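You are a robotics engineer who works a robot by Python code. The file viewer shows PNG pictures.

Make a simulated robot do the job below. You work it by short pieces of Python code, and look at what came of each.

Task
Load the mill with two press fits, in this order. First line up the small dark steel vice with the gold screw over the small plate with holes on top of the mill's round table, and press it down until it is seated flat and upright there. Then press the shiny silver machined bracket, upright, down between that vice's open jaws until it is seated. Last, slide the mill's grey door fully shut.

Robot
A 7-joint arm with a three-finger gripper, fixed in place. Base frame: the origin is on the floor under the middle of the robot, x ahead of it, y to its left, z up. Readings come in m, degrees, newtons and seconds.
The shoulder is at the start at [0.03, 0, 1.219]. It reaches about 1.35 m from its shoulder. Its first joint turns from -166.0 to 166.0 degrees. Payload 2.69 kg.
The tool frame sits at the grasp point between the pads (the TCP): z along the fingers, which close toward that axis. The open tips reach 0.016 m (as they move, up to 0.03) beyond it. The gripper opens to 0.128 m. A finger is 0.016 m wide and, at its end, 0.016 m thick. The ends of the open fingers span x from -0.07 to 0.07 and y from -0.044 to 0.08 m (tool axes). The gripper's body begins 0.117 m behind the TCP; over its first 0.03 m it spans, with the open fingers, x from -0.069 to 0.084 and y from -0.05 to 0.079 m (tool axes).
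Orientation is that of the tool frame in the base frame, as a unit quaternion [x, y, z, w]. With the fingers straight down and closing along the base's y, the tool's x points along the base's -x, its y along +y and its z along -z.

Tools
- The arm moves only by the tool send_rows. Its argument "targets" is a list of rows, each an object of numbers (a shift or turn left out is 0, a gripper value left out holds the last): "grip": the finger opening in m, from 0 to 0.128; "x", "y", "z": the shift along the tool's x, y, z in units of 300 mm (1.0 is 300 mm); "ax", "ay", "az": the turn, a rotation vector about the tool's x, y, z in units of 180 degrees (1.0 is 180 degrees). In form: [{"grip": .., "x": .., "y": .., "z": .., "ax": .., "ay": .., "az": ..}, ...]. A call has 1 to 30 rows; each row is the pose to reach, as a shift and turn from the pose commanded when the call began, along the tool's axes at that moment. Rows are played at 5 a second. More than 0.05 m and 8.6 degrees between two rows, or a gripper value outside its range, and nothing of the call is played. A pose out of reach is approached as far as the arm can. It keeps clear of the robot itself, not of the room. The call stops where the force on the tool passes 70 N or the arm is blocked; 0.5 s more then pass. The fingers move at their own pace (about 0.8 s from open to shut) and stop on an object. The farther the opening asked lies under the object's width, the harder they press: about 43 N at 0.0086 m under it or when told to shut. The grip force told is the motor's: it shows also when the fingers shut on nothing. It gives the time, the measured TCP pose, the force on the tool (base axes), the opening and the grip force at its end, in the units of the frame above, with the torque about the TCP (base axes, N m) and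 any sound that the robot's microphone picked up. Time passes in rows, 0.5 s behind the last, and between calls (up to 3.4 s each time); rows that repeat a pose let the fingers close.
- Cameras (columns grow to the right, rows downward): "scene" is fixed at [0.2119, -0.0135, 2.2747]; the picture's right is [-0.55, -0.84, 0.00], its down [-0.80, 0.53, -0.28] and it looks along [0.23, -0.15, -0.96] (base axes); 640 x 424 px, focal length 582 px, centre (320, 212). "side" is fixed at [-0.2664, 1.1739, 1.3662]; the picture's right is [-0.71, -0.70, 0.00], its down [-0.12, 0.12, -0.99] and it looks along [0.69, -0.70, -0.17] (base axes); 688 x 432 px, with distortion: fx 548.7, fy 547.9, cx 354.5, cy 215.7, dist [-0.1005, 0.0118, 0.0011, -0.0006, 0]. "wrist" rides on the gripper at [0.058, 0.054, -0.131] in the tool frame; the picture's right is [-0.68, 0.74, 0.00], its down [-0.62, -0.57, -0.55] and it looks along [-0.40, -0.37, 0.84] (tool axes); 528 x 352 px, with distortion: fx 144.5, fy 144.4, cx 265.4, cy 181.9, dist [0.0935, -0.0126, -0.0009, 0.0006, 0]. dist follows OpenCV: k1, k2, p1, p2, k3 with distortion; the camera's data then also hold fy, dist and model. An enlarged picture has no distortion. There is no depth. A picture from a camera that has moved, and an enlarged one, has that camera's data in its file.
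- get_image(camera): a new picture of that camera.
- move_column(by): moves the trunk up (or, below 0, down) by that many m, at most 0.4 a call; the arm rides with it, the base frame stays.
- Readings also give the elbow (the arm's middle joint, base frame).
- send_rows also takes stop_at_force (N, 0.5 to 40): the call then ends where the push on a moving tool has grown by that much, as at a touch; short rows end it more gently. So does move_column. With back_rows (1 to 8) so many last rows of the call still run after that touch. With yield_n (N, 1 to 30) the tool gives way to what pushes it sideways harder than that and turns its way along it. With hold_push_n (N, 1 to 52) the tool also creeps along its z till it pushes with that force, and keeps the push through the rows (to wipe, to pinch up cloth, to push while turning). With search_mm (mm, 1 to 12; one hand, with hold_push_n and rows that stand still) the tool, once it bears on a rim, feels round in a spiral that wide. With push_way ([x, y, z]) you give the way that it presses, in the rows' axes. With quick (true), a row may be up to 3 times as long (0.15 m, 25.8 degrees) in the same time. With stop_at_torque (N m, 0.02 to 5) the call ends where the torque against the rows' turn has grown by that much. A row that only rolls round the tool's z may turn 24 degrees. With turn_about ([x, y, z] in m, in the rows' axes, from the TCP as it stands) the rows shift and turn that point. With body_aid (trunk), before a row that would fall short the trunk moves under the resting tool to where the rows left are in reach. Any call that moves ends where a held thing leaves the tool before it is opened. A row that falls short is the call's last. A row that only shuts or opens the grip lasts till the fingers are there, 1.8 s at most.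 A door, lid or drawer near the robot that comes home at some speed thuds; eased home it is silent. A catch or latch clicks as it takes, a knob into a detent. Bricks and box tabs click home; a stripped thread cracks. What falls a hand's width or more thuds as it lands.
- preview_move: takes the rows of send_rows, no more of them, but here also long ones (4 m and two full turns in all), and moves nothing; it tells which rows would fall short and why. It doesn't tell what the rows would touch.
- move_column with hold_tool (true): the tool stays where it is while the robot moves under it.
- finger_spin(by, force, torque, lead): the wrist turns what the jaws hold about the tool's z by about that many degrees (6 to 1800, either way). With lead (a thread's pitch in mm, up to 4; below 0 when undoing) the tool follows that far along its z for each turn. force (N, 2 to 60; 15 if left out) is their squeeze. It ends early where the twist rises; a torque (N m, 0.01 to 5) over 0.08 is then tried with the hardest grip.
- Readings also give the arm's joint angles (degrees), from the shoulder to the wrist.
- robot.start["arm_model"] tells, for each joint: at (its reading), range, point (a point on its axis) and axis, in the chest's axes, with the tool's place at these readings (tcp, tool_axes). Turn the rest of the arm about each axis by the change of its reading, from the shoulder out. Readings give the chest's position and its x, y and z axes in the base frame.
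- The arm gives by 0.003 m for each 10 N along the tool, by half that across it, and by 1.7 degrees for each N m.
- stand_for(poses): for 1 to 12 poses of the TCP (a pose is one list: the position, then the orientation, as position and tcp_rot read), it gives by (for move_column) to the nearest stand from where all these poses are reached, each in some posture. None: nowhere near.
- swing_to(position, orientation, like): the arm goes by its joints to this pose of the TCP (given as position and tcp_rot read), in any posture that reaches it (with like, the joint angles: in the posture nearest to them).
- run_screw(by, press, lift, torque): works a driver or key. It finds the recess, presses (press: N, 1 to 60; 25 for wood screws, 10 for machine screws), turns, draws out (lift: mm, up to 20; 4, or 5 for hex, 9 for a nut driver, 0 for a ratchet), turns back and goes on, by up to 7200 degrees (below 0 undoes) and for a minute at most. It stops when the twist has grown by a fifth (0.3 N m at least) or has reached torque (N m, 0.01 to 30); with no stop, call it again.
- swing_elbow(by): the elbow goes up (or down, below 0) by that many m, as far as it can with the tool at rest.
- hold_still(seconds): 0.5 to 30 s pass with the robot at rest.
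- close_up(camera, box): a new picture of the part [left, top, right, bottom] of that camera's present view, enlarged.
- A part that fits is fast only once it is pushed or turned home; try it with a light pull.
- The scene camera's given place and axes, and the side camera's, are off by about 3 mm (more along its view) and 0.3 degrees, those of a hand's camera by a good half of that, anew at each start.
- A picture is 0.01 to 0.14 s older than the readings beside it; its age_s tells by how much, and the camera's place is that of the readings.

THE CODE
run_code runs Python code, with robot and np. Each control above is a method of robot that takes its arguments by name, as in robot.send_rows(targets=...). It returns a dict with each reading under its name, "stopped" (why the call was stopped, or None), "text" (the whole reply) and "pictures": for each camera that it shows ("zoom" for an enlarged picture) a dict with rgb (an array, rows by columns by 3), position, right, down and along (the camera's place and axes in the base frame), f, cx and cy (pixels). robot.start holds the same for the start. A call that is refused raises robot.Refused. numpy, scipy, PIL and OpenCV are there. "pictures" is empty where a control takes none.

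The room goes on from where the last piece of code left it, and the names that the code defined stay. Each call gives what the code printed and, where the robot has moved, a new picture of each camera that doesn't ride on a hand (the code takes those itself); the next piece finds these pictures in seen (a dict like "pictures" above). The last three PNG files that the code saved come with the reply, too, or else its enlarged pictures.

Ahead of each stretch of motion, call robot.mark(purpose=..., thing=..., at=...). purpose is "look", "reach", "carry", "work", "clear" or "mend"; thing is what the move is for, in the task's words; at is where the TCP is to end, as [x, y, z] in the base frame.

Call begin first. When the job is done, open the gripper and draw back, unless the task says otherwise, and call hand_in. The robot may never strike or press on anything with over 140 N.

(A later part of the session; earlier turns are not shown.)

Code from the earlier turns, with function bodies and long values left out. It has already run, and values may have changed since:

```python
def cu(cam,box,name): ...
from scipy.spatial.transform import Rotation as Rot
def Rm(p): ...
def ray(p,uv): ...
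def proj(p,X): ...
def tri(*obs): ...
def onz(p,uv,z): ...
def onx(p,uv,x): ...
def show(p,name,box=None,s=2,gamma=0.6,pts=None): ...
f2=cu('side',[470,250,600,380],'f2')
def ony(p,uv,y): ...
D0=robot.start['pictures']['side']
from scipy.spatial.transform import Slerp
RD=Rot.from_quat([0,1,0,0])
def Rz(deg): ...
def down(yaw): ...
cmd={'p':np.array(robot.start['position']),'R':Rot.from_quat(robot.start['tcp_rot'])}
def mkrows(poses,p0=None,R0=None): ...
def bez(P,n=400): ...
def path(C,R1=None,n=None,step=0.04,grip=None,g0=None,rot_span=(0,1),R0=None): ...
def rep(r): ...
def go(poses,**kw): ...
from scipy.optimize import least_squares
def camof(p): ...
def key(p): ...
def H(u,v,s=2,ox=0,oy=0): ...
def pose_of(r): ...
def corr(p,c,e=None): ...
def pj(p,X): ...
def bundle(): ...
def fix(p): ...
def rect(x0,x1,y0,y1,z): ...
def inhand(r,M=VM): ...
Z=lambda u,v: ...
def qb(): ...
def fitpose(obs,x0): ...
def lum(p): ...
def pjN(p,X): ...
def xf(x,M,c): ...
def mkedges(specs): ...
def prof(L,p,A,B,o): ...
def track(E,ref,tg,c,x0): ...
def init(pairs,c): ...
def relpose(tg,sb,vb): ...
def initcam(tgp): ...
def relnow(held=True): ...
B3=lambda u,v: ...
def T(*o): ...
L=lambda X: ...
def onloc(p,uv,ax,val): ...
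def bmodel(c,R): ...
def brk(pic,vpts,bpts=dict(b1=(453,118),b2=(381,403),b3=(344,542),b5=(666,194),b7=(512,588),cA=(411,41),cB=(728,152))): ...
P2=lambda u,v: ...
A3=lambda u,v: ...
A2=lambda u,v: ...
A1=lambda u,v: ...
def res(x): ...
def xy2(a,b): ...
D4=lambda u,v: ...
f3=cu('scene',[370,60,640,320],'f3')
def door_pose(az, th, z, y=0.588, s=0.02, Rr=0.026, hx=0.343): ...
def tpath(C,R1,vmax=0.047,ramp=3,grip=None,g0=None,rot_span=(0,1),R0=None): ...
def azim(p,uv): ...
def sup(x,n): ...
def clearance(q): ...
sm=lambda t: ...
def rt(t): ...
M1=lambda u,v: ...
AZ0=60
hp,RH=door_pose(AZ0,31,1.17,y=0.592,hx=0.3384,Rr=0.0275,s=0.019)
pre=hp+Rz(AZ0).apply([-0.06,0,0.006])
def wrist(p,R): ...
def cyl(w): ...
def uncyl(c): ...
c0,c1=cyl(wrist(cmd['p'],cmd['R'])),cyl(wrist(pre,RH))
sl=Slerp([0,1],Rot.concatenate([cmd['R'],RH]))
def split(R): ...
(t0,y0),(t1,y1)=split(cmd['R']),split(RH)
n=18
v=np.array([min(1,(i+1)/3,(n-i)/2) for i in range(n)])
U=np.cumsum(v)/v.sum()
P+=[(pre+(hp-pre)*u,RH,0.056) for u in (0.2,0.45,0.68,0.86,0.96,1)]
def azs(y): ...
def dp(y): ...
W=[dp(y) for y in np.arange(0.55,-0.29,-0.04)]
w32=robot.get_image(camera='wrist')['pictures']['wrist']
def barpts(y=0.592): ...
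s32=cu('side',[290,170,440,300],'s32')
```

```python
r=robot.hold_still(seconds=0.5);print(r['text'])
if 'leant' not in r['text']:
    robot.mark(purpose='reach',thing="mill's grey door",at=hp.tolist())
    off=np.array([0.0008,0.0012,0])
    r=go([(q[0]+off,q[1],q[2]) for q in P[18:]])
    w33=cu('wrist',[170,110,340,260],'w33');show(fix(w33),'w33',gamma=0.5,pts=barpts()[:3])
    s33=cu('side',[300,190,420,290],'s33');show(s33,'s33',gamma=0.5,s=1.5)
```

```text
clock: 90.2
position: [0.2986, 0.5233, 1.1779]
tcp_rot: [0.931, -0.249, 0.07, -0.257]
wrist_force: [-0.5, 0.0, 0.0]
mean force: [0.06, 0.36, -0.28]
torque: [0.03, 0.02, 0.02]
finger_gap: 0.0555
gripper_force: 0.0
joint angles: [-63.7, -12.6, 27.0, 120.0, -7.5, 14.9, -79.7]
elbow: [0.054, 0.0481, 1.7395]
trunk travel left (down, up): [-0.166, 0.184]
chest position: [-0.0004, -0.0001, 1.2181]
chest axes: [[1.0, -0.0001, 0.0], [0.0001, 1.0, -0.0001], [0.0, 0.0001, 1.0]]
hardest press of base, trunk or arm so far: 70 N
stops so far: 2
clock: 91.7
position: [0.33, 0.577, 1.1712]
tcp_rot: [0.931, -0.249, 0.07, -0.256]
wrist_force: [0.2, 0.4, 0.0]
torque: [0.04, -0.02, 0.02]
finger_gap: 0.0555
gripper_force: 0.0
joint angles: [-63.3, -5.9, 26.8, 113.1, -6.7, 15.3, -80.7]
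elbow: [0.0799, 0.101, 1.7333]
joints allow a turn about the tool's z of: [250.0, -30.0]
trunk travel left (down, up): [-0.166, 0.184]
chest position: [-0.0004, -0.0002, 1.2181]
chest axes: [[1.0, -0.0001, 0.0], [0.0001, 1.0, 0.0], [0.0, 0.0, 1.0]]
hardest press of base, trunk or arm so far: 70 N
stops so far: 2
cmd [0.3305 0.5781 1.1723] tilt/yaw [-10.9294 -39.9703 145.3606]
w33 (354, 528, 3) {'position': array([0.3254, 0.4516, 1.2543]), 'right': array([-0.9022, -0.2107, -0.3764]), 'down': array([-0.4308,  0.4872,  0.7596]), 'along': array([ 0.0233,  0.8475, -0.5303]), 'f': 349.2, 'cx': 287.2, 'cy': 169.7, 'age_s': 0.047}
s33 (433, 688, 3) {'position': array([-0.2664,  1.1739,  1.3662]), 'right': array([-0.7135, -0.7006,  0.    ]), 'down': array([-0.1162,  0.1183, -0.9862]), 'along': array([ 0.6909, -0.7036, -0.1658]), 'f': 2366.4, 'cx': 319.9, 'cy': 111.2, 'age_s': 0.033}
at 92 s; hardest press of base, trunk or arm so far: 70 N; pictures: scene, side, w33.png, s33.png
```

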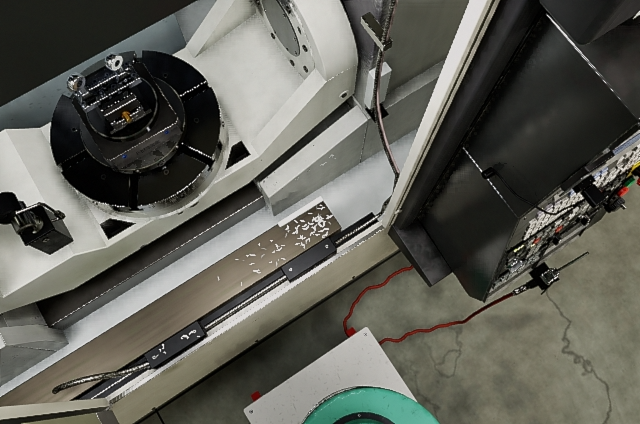

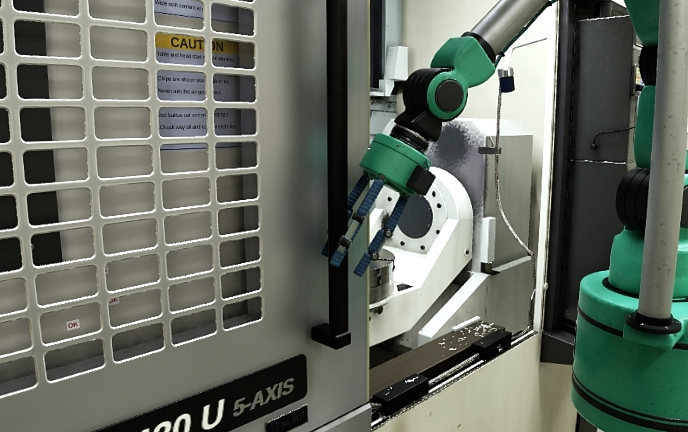

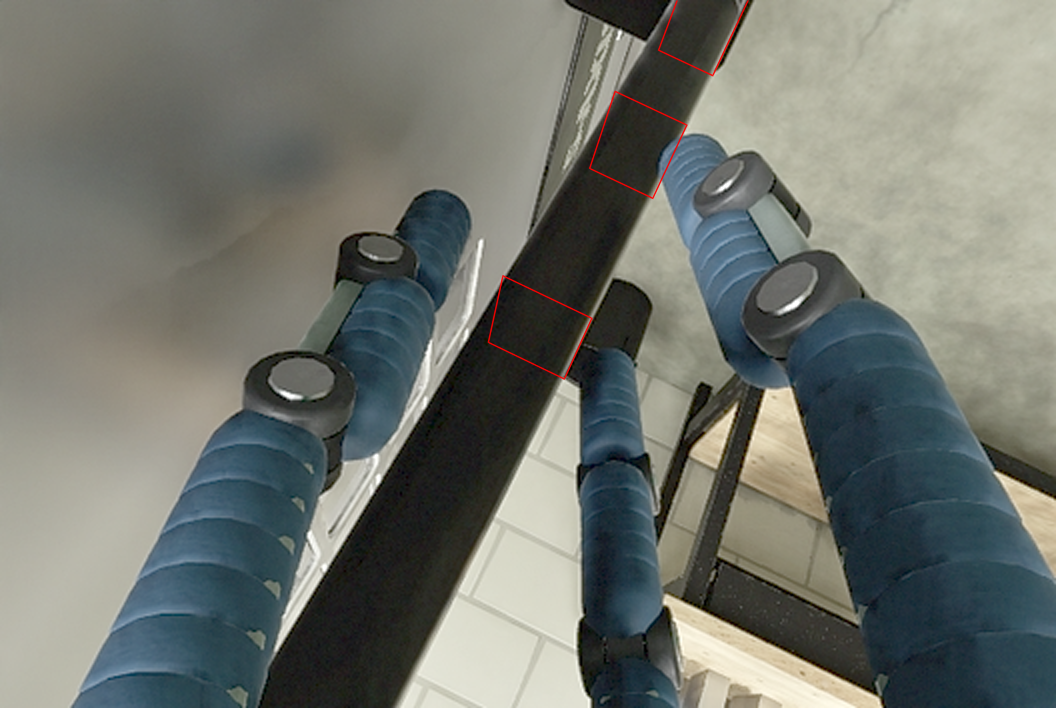

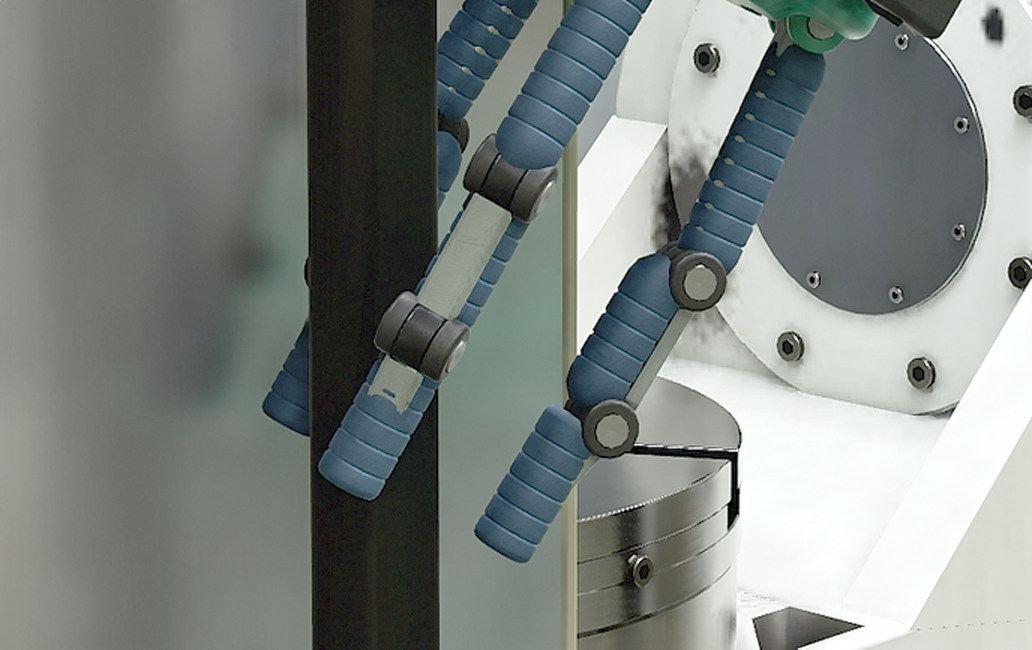

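```python
r=go([(cmd['p'],RH,0.025)])
if 0.033<r['finger_gap']<0.046:
    robot.mark(purpose='work',thing="mill's grey door",at=[0.331,-0.245,1.172])
    p0=cmd['p'].copy()
    r=go(path(bez([p0,p0+[0,-0.18,0]]),n=14))
w34=cu('wrist',[170,110,340,260],'w34');show(fix(w34),'w34',gamma=0.5,pts=barpts(0.412)[:3])
s34=cu('side',[340,170,480,290],'s34');show(s34,'s34',gamma=0.5,s=1.5)
```

```text
clock: 92.6
position: [0.3304, 0.5777, 1.1712]
tcp_rot: [0.936, -0.243, 0.059, -0.249]
wrist_force: [10.1, -9.5, -0.4]
mean force: [3.13, -3.97, 0.1]
torque: [-0.36, 0.77, 0.63]
finger_gap: 0.0403
gripper_force: 41.8
joint angles: [-62.7, -5.3, 26.0, 113.2, -0.8, 16.4, -87.4]
elbow: [0.0801, 0.0988, 1.7339]
joints allow a turn about the tool's z of: [250.0, -40.0]
the forearm leant on something, up to 7 N
trunk travel left (down, up): [-0.166, 0.184]
chest position: [0.0013, 0.0004, 1.2193]
chest axes: [[1.0, -0.0001, -0.0007], [0.0001, 1.0, 0.0003], [0.0007, -0.0003, 1.0]]
hardest press of base, trunk or arm so far: 70 N
stops so far: 2
cmd [0.3305 0.5781 1.1723] tilt/yaw [ -9.2348 -38.9741 146.5052]
clock: 95.7
position: [0.329, 0.4052, 1.1698]
tcp_rot: [0.935, -0.241, 0.053, -0.255]
wrist_force: [4.6, 13.6, -1.3]
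torque: [0.29, 0.94, 0.71]
finger_gap: 0.0403
gripper_force: 42.1
joint angles: [-49.4, -24.3, 32.5, 126.1, 24.3, 17.8, -123.0]
elbow: [0.0087, -0.0239, 1.7379]
joints allow a turn about the tool's z of: [300.0, -60.0]
the forearm leant on something, up to 8 N
trunk travel left (down, up): [-0.166, 0.184]
chest position: [-0.0002, 0.0007, 1.2177]
chest axes: [[1.0, -0.0001, -0.0003], [0.0001, 1.0, -0.0009], [0.0003, 0.0009, 1.0]]
hardest press of base, trunk or arm so far: 70 N
stops so far: 2
cmd [0.3305 0.3981 1.1723] tilt/yaw [ -8.3061 -39.9633 146.5321]
w34 (354, 528, 3) {'position': array([0.3314, 0.2779, 1.2539]), 'right': array([-0.9063, -0.2304, -0.3543]), 'down': array([-0.4224,  0.4724,  0.7735]), 'along': array([-0.0108,  0.8507, -0.5255]), 'f': 349.2, 'cx': 287.2, 'cy': 169.7, 'age_s': 0.04}
s34 (433, 688, 3) {'position': array([-0.2664,  1.1739,  1.3662]), 'right': array([-0.7135, -0.7006,  0.    ]), 'down': array([-0.1162,  0.1183, -0.9862]), 'along': array([ 0.6909, -0.7036, -0.1658]), 'f': 1964.9, 'cx': 143.6, 'cy': 164.9, 'age_s': 0.027}
at 96 s; hardest press of base, trunk or arm so far: 70 N; pictures: scene, side, w34.png, s34.png
```

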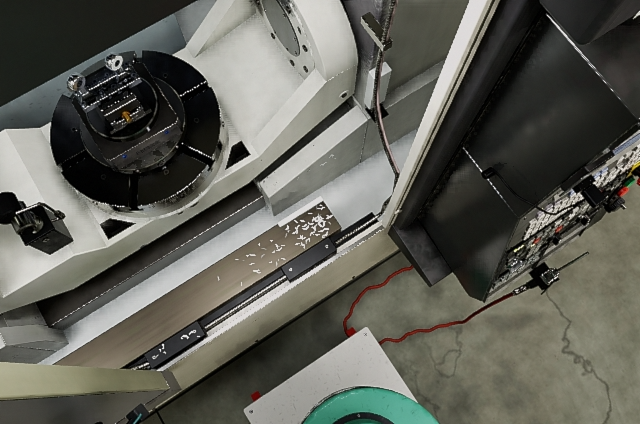

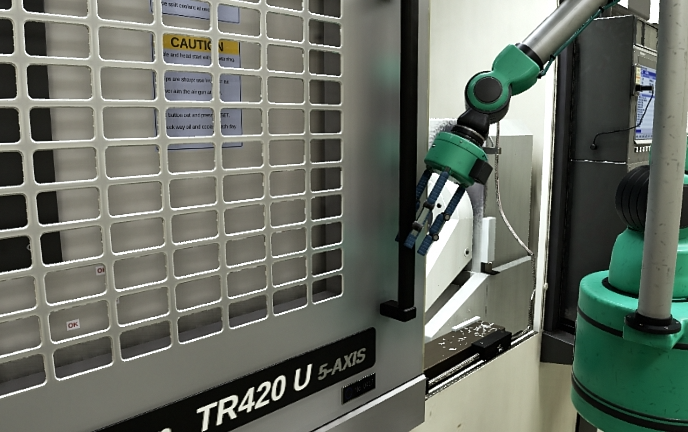

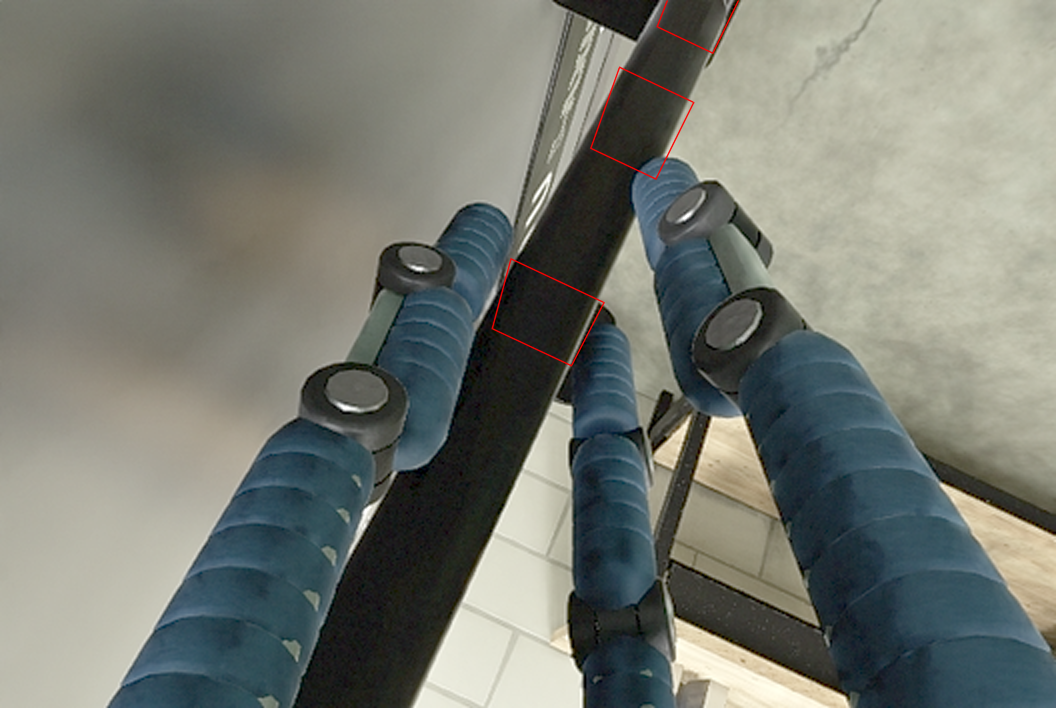

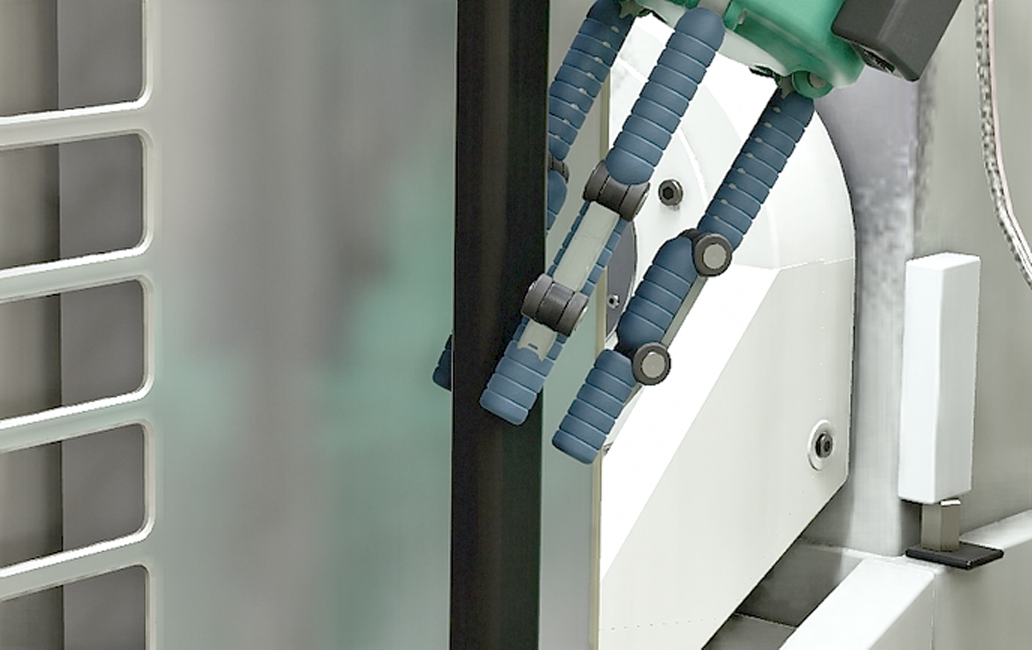

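```python
Ls=[azim(w34,H(400,470)),azim(w34,H(480,555)),azim(s34,H(451,560,1.5)),azim(s34,H(540,560,1.5))]
s=least_squares(lambda x:[abs(n@x-c)-sup([0,0,0.0107,0.015,0.006],n) for n,c in Ls],[0.338,0.42],x_scale=1e-3);print(s.x,s.fun);bx,byy=s.x
offs=np.array([0.0008,0.0008,0])
def dq(y,az,s_=0.023):
    p,R=door_pose(az,31+1.5*(60-az)/120,1.17,y=y,hx=bx,Rr=0.031,s=s_);return (p+offs,R,0.048)
ye=-0.225
v=np.array([0,0,0,0.03,0.1,0.25,0.45,0.65,0.85]+[1]*15+[0.88,0.74,0.58,0.42,0.28,0.15]);Y=byy+(ye-byy)*np.cumsum(v)/v.sum()
da=np.array([3,7.8,7.8,7.8,7.8,7,6.5,6,6,6,6,6,6,6,6,6,5.5,5,4,2.8,1]+[0]*9);A=60-np.cumsum(da)
P=[dq(y,a,min(0.023,0.020+0.001*i)) for i,(y,a) in enumerate(zip(Y,A))]
for q,a in zip(P,A): print(q[0],round(a),cyl(wrist(q[0],q[1])),clearance((q[0]+[0,1,0],q[1],q[2]))[0].round(3))
print(len(P),robot.preview_move(targets=mkrows(P))['text'])
print(robot.preview_move(targets=mkrows(P[1::2]+[dq(ye-d,-60) for d in np.arange(0.02,0.25,0.02)]))['text'])
```

```text
[0.3391 0.4199] [-0.0004 -0.0005 -0.0004 -0.0003]
[0.3299 0.4053 1.1706] 57 [52.0988  0.3601  1.4105] 0.011
[0.3282 0.4072 1.1697] 49 [55.619   0.3605  1.4094] 0.012
[0.3269 0.4092 1.1688] 41 [59.0322  0.3653  1.4082] 0.013
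[0.3258 0.4104 1.1679] 34 [62.1096  0.3732  1.4071] 0.015
[0.3247 0.4093 1.1679] 26 [64.7206  0.3823  1.4068] 0.017
[0.3239 0.4033 1.1679] 19 [66.4259  0.3885  1.4066] 0.02
[0.3234 0.3909 1.1678] 12 [67.3457  0.3897  1.4063] 0.023
[0.3231 0.372  1.1678] 6 [67.5554  0.3851  1.4061] 0.025
[0.323  0.3469 1.1678] 0 [67.1689  0.3755  1.4059] 0.028
[0.3231 0.317  1.1678] -6 [66.2096  0.3625  1.4057] 0.025
[0.3234 0.2871 1.1678] -12 [64.9036  0.3502  1.4055] 0.023
[0.3238 0.2572 1.1677] -18 [63.2106  0.3386  1.4053] 0.02
[0.3245 0.2272 1.1677] -24 [61.0909  0.3277  1.405 ] 0.018
[0.3253 0.1971 1.1677] -30 [58.5067  0.3177  1.4048] 0.016
[0.3262 0.1669 1.1677] -36 [55.424   0.3085  1.4046] 0.014
[0.3273 0.1367 1.1676] -42 [51.8162  0.3004  1.4044] 0.012
[0.3285 0.1062 1.1676] -47 [47.6897  0.2922  1.4042] 0.011
[0.3296 0.0755 1.1676] -52 [43.0637  0.2842  1.404 ] 0.011
[0.3305 0.0445 1.1676] -56 [37.9799  0.2752  1.4039] 0.01
[0.3312 0.0133 1.1676] -59 [32.4405  0.2652  1.4038] 0.01
[ 0.3315 -0.0182  1.1676] -60 [26.3587  0.2525  1.4037] 0.01
[ 0.3315 -0.0498  1.1676] -60 [19.578   0.2402  1.4037] 0.01
[ 0.3315 -0.0815  1.1676] -60 [12.1774  0.2315  1.4037] 0.01
[ 0.3315 -0.1131  1.1676] -60 [4.3427 0.2269 1.4037] 0.01
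[ 0.3315 -0.141   1.1676] -60 [-2.6985  0.2265  1.4037] 0.01
[ 0.3315 -0.1644  1.1676] -60 [-8.5658  0.2288  1.4037] 0.01
[ 0.3315 -0.1827  1.1676] -60 [-13.0475   0.2323   1.4037] 0.01
[ 0.3315 -0.196   1.1676] -60 [-16.1976   0.2356   1.4037] 0.01
[ 0.3315 -0.2049  1.1676] -60 [-18.2443   0.2382   1.4037] 0.01
[ 0.3315 -0.2096  1.1676] -60 [-19.3217   0.2398   1.4037] 0.01
30 every row is in reach
every row is in reach
at 96 s; hardest press of base, trunk or arm so far: 70 N; pictures: scene, side
```

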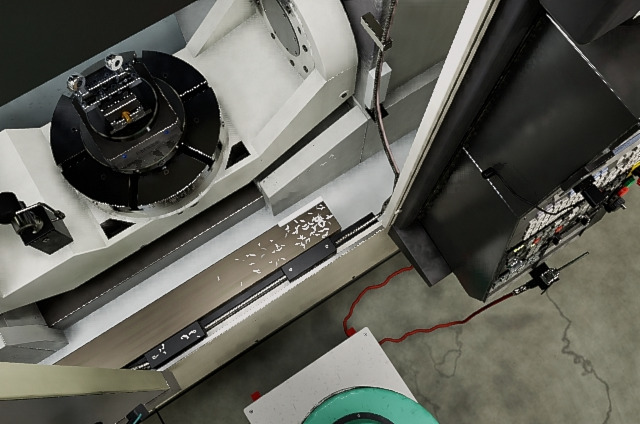

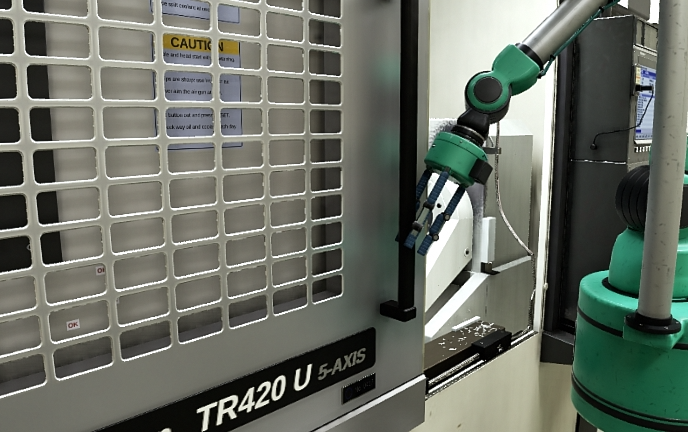

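```python
A=np.r_[57,49.2,41.4,34,29.5,np.interp(Y[5:],[-0.03,0.03,0.1,0.2,0.25,0.30,0.35,0.41],[-60,-55,-41,-17,-5,7,17,27])]
P=[dq(y,a,min(0.023,0.020+0.001*i)) for i,(y,a) in enumerate(zip(Y,A))]
C_=np.array([cyl(wrist(q[0],q[1])) for q in P]);print(C_[:,0].max(),C_[:,1].min(),np.abs(np.diff(A)).max())
pv=robot.preview_move(targets=mkrows(P))['text'];print(pv)
assert pv.startswith('every') and C_[:,0].max()<64.5
robot.mark(purpose='work',thing="mill's grey door",at=[0.3315,-0.25,1.168])
r=go(P)
w35=robot.get_image(camera='wrist')['pictures']['wrist'];show(w35,'w35',gamma=0.55)
e35=cu('scene',[340,60,560,290],'e35');show(e35,'e35',gamma=0.55,s=2,box=[100,0,540,424])
s35=cu('side',[500,130,660,340],'s35');show(s35,'s35',gamma=0.55,s=2,box=[150,0,540,433])
```

```text
63.90905194611012 0.22651757005300446 7.800000000000004
every row is in reach
clock: 102.3
position: [0.3292, -0.2038, 1.1686]
tcp_rot: [-0.256, 0.93, -0.26, 0.05]
wrist_force: [-14.0, 10.5, 4.6]
torque: [0.41, 1.43, 0.19]
finger_gap: 0.0524
gripper_force: 16.7
joint angles: [18.3, -42.7, 36.2, 135.8, -39.5, 34.8, -19.3]
elbow: [-0.133, 0.053, 1.6997]
joints allow a turn about the tool's z of: [200.0, -160.0]
trunk travel left (down, up): [-0.166, 0.184]
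chest position: [-0.0009, 0.0011, 1.216]
chest axes: [[1.0, -0.0001, 0.0007], [0.0001, 1.0, -0.0006], [-0.0007, 0.0006, 1.0]]
hardest press of base, trunk or arm so far: 70 N
stops so far: 2
cmd [ 0.3315 -0.2096  1.1676] tilt/yaw [-30.5035  -5.8661  30.0342]
e35 (424, 640, 3) {'position': array([ 0.2119, -0.0135,  2.2747]), 'right': array([-0.5486, -0.8361,  0.    ]), 'down': array([-0.8034,  0.5272, -0.2768]), 'along': array([ 0.2314, -0.1519, -0.9609]), 'f': 1073.8, 'cx': 80.3, 'cy': 280.2, 'age_s': 0.047}
s35 (433, 688, 3) {'position': array([-0.2664,  1.1739,  1.3662]), 'right': array([-0.7135, -0.7006,  0.    ]), 'down': array([-0.1162,  0.1183, -0.9862]), 'along': array([ 0.6909, -0.7036, -0.1658]), 'f': 1088.7, 'cx': -67.3, 'cy': 177.0, 'age_s': 0.032}
at 102 s; hardest press of base, trunk or arm so far: 70 N; pictures: scene, side, w35.png, e35.png, s35.png
```

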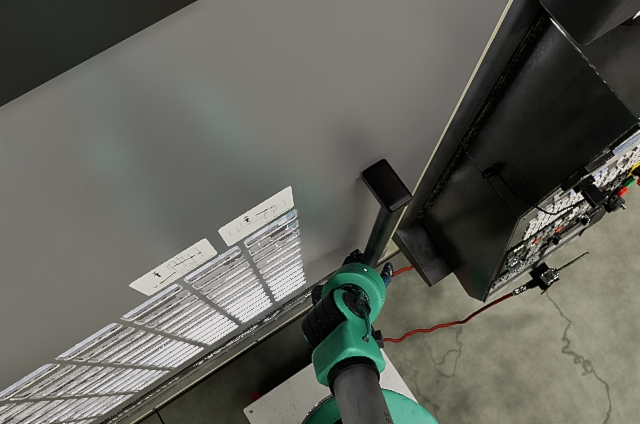

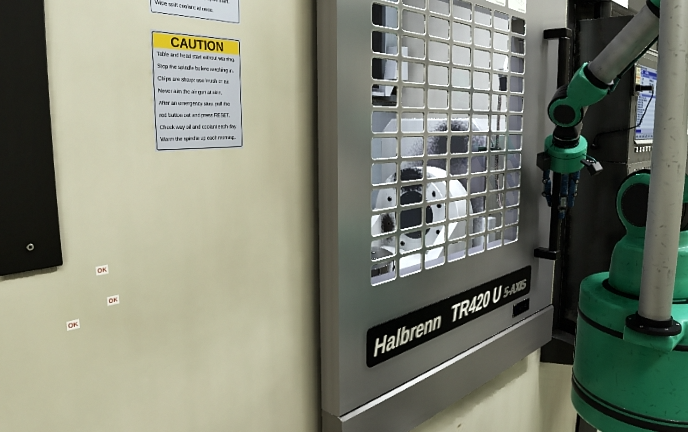

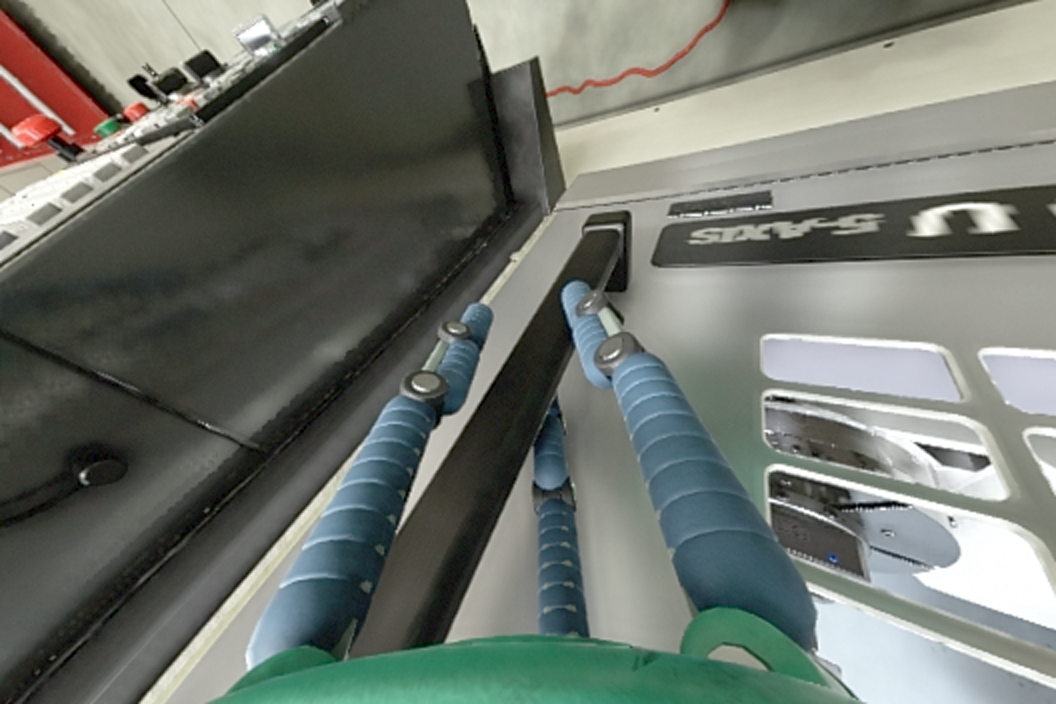

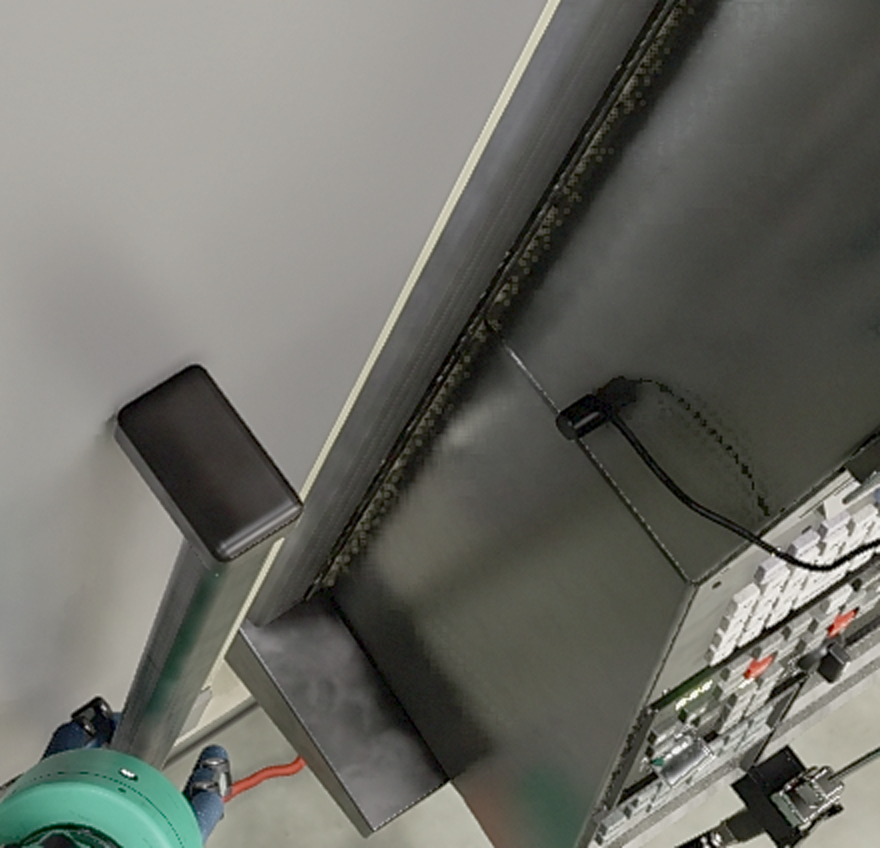

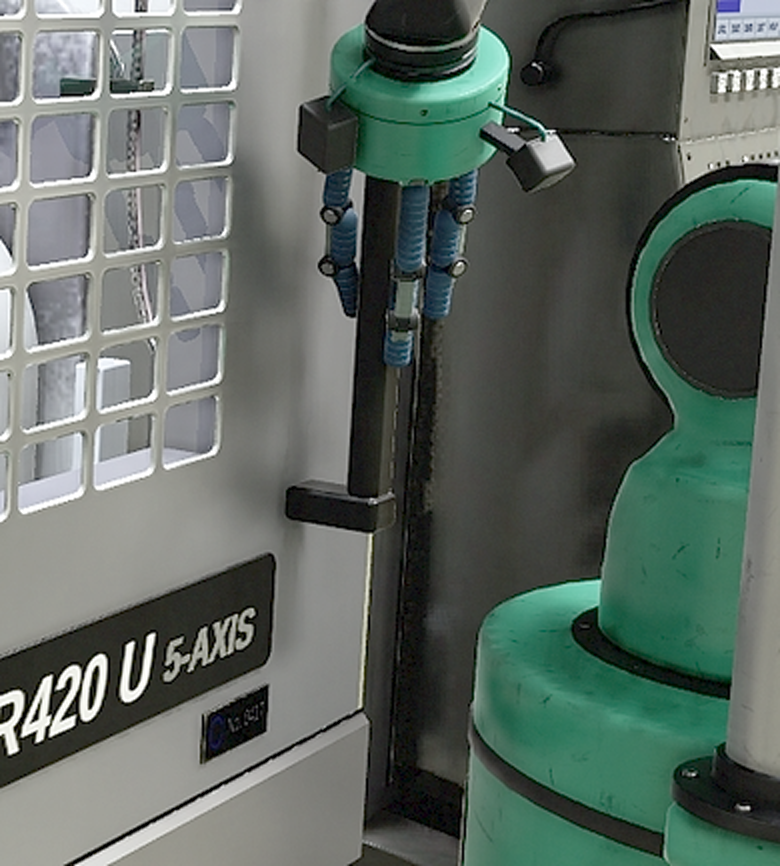

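```python
print('edge',onx(fix(e35),H(560,0,2,100),0.3898),onx(fix(e35),H(303,500,2,100),0.3898))
p0=cmd['p'].copy();RE=cmd['R']
robot.mark(purpose='work',thing="mill's grey door",at=[0.329,-0.255,1.168])
P=[(p0+[-min(0.002,d*0.2),-d,0],RE,0.048) for d in np.arange(0.005,0.0851,0.005)]
r=go(P,stop_at_force=20)
e36=cu('scene',[340,60,560,290],'e36');show(e36,'e36',gamma=0.55,s=2,box=[100,0,540,424])
s36=cu('side',[520,230,610,370],'s36');show(s36,'s36',gamma=0.5,s=2,box=[150,0,540,433])
w36=cu('wrist',[200,50,310,160],'w36');show(w36,'w36',gamma=0.5)
```

```text
edge [ 0.3898 -0.3338  1.7315] [ 0.3898 -0.3318  1.2685]
clock: 106.1
position: [0.3295, -0.2768, 1.1702]
tcp_rot: [-0.263, 0.926, -0.267, 0.035]
wrist_force: [2.6, 2.4, -0.3]
torque: [-0.21, 0.92, 0.04]
finger_gap: 0.05
gripper_force: 7.8
joint angles: [30.8, -37.0, 35.1, 133.4, -39.8, 28.2, -30.4]
elbow: [-0.0824, 0.0665, 1.7159]
joints allow a turn about the tool's z of: [220.0, -150.0]
trunk travel left (down, up): [-0.163, 0.187]
chest position: [0.0009, 0.0014, 1.2154]
chest axes: [[1.0, -0.0001, -0.0001], [0.0001, 1.0, 0.0], [0.0001, 0.0, 1.0]]
heard: click
hardest press of base, trunk or arm so far: 70 N
stops so far: 2
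stopped in row 16: the force on the tool changed by as much as was asked; the commanded pose now lies on the row's line, as far along as the tool got
cmd [ 0.3295 -0.2768  1.1702] tilt/yaw [-31.3827  -4.1138  30.9125]
e36 (424, 640, 3) {'position': array([ 0.2119, -0.0135,  2.2747]), 'right': array([-0.5486, -0.8361,  0.    ]), 'down': array([-0.8034,  0.5272, -0.2768]), 'along': array([ 0.2314, -0.1519, -0.9609]), 'f': 1073.8, 'cx': 80.3, 'cy': 280.2, 'age_s': 0.016}
s36 (433, 688, 3) {'position': array([-0.2664,  1.1739,  1.3662]), 'right': array([-0.7135, -0.7006,  0.    ]), 'down': array([-0.1162,  0.1183, -0.9862]), 'along': array([ 0.6909, -0.7036, -0.1658]), 'f': 1640.9, 'cx': -300.2, 'cy': -43.0, 'age_s': 0.035}
w36 (354, 528, 3) {'position': array([ 0.2266, -0.2061,  1.2574]), 'right': array([ 0.235 ,  0.8731, -0.4273]), 'down': array([0.6799, 0.1665, 0.7142]), 'along': array([ 0.6946, -0.4583, -0.5544]), 'f': 499.5, 'cx': 298.6, 'cy': 428.3, 'age_s': 0.048}
at 106 s; hardest press of base, trunk or arm so far: 70 N; pictures: scene, side, e36.png, s36.png, w36.png
```

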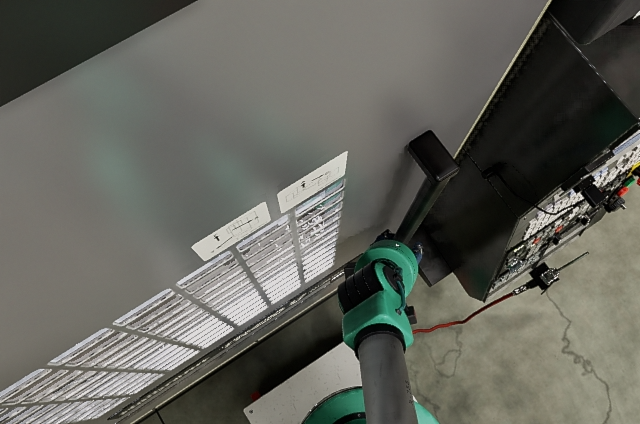

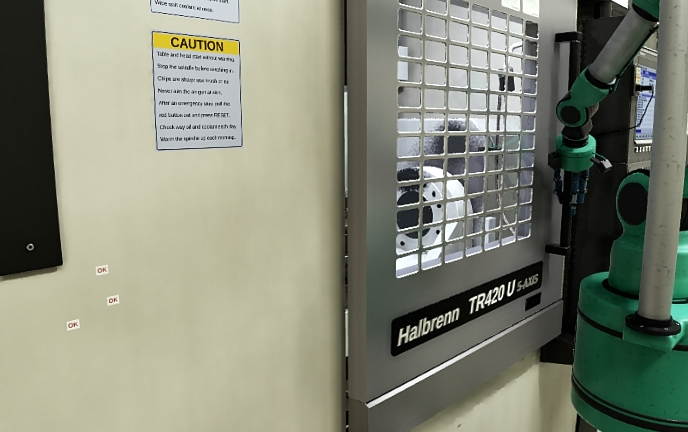

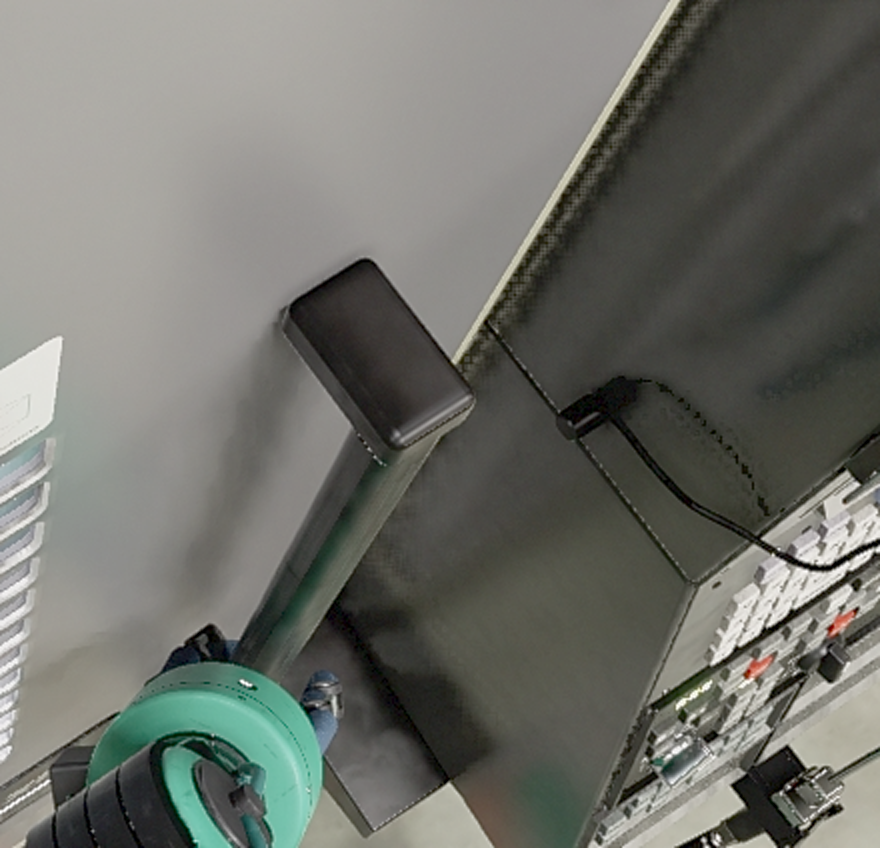

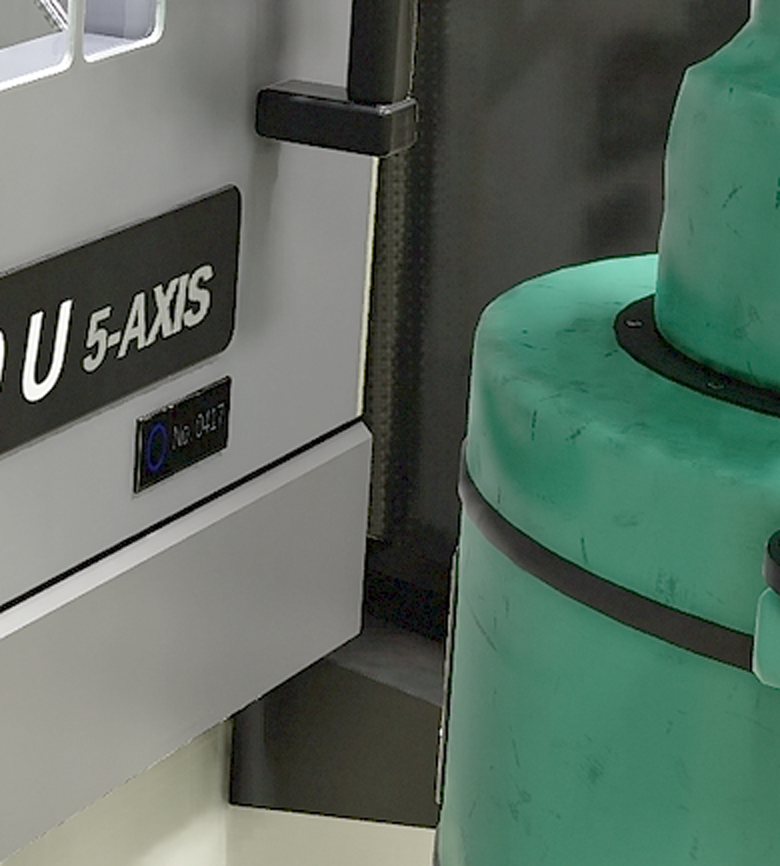

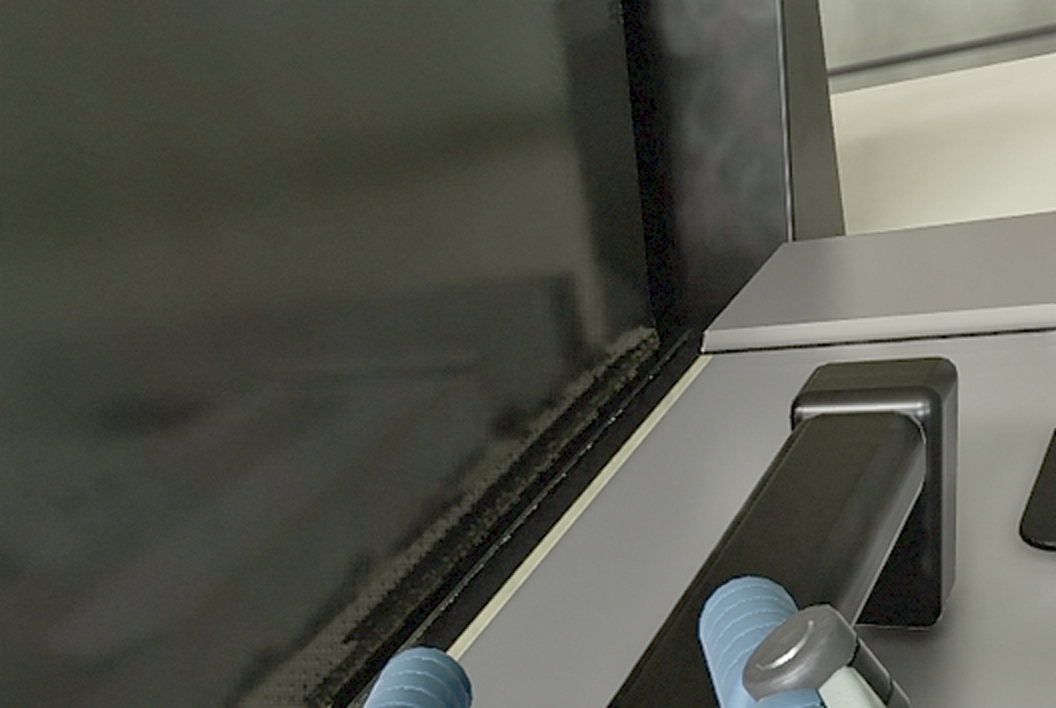

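```python
print('edge',onx(fix(e36),H(679,0,2,100),0.3898),onx(fix(e36),H(459,365,2,100),0.3898),onx(fix(w36),H(703,355),0.3898))
print('column foot',[onz(fix(f3),H(*uv,2,80),0.715) for uv in[(300,565),(315,537),(340,553),(385,528),(405,528)]])
print('door bottom corner',onx(fix(s36),H(361,631,2,150),0.386))
show(f3,'f3',gamma=0.45,s=8,box=[205,225,315,315])
show(f2,'f2',gamma=0.45,s=4,box=[300,150,500,350])
```

```text
edge [ 0.3898 -0.4032  1.6678] [ 0.3898 -0.4057  1.3466] [ 0.3898 -0.3994  0.8479]
column foot [array([ 0.4354, -0.3874,  0.715 ]), array([ 0.4484, -0.4122,  0.715 ]), array([ 0.4254, -0.4218,  0.715 ]), array([ 0.4223, -0.4666,  0.715 ]), array([ 0.413 , -0.4808,  0.715 ])]
door bottom corner [ 0.386  -0.4082  0.7264]
at 106 s; hardest press of base, trunk or arm so far: 70 N; pictures: f3.png, f2.png
```

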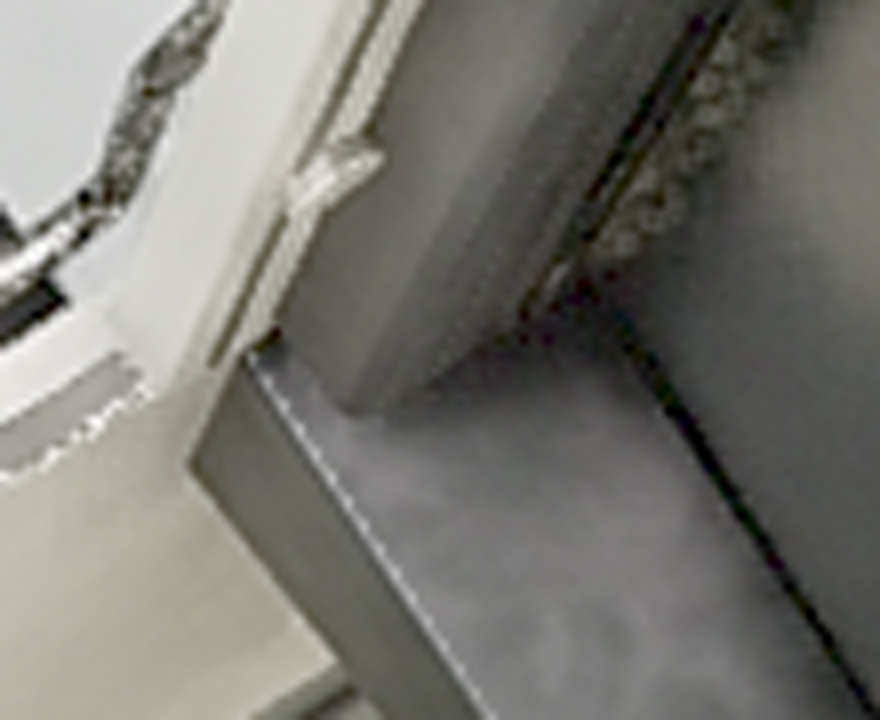

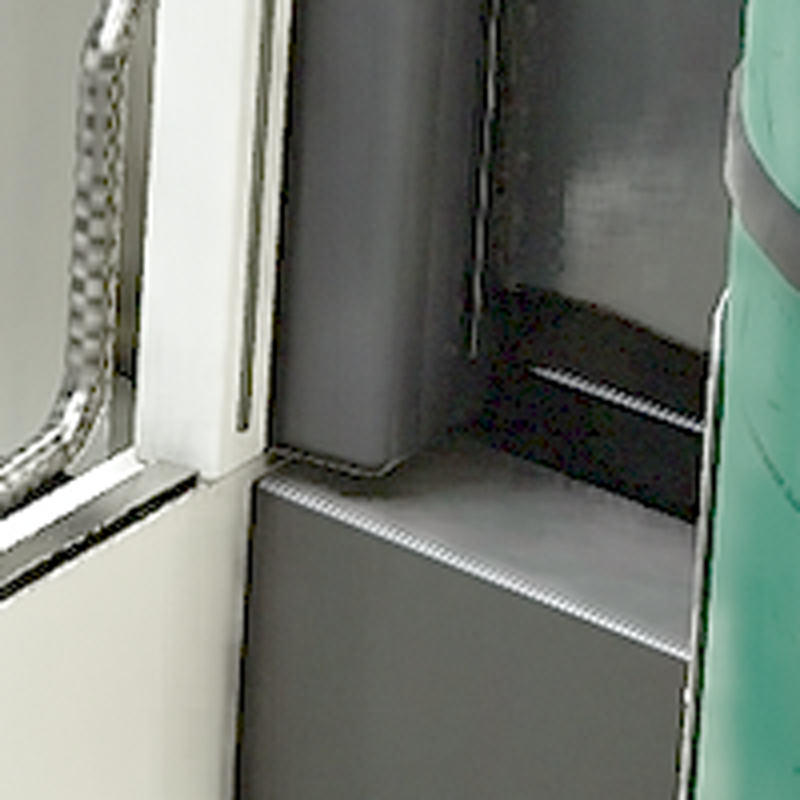

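```python
t37=cu('side',[320,360,420,432],'t37');show(t37,'t37',gamma=0.7,s=1.5)
p0=cmd['p'].copy();RE=cmd['R']
e=p0+Rz(-60).apply([-0.085,0,0.02])+[-0.01,0,0]
P=[(p0+[-0.001,0.002,0],RE,0.058)]+path(bez([p0+[-0.001,0.002,0],p0+Rz(-60).apply([-0.06,0,0.012]),e]),RE,n=7,grip=0.058)
for q in P: print(q[0],cyl(wrist(q[0],q[1])),clearance((q[0]+[0,0.870,0],q[1],q[2]))[:2])
print(robot.preview_move(targets=mkrows(P))['text'])
```

```text
t37 (433, 688, 3) {'position': array([-0.2664,  1.1739,  1.3662]), 'right': array([-0.7135, -0.7006,  0.    ]), 'down': array([-0.1162,  0.1183, -0.9862]), 'along': array([ 0.6909, -0.7036, -0.1658]), 'f': 3181.3, 'cx': 251.9, 'cy': -843.5, 'age_s': 0.035}
[ 0.3285 -0.2748  1.1702] [-30.4011   0.2794   1.4096] [ 0.0079 -0.0037]
[ 0.326  -0.2706  1.1712] [-29.9001   0.2751   1.4106] [0.0104 0.0012]
[ 0.3195 -0.2597  1.1739] [-28.5637   0.2641   1.4133] [0.0169 0.0002]
[ 0.3102 -0.2451  1.1776] [-26.6347   0.2491   1.417 ] [ 0.0262 -0.0004]
[ 0.2994 -0.2296  1.1818] [-24.4128   0.2327   1.4212] [0.0369 0.0145]
[ 0.2888 -0.216   1.1859] [-22.3054   0.2176   1.4252] [0.0476 0.0281]
[ 0.2804 -0.2066  1.189 ] [-20.7823   0.2063   1.4283] [0.056  0.0378]
[ 0.277  -0.2032  1.1902] [-20.2161   0.2019   1.4296] [0.0594 0.0417]
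every row is in reach
at 106 s; hardest press of base, trunk or arm so far: 70 N; pictures: scene, side, t37.png
```

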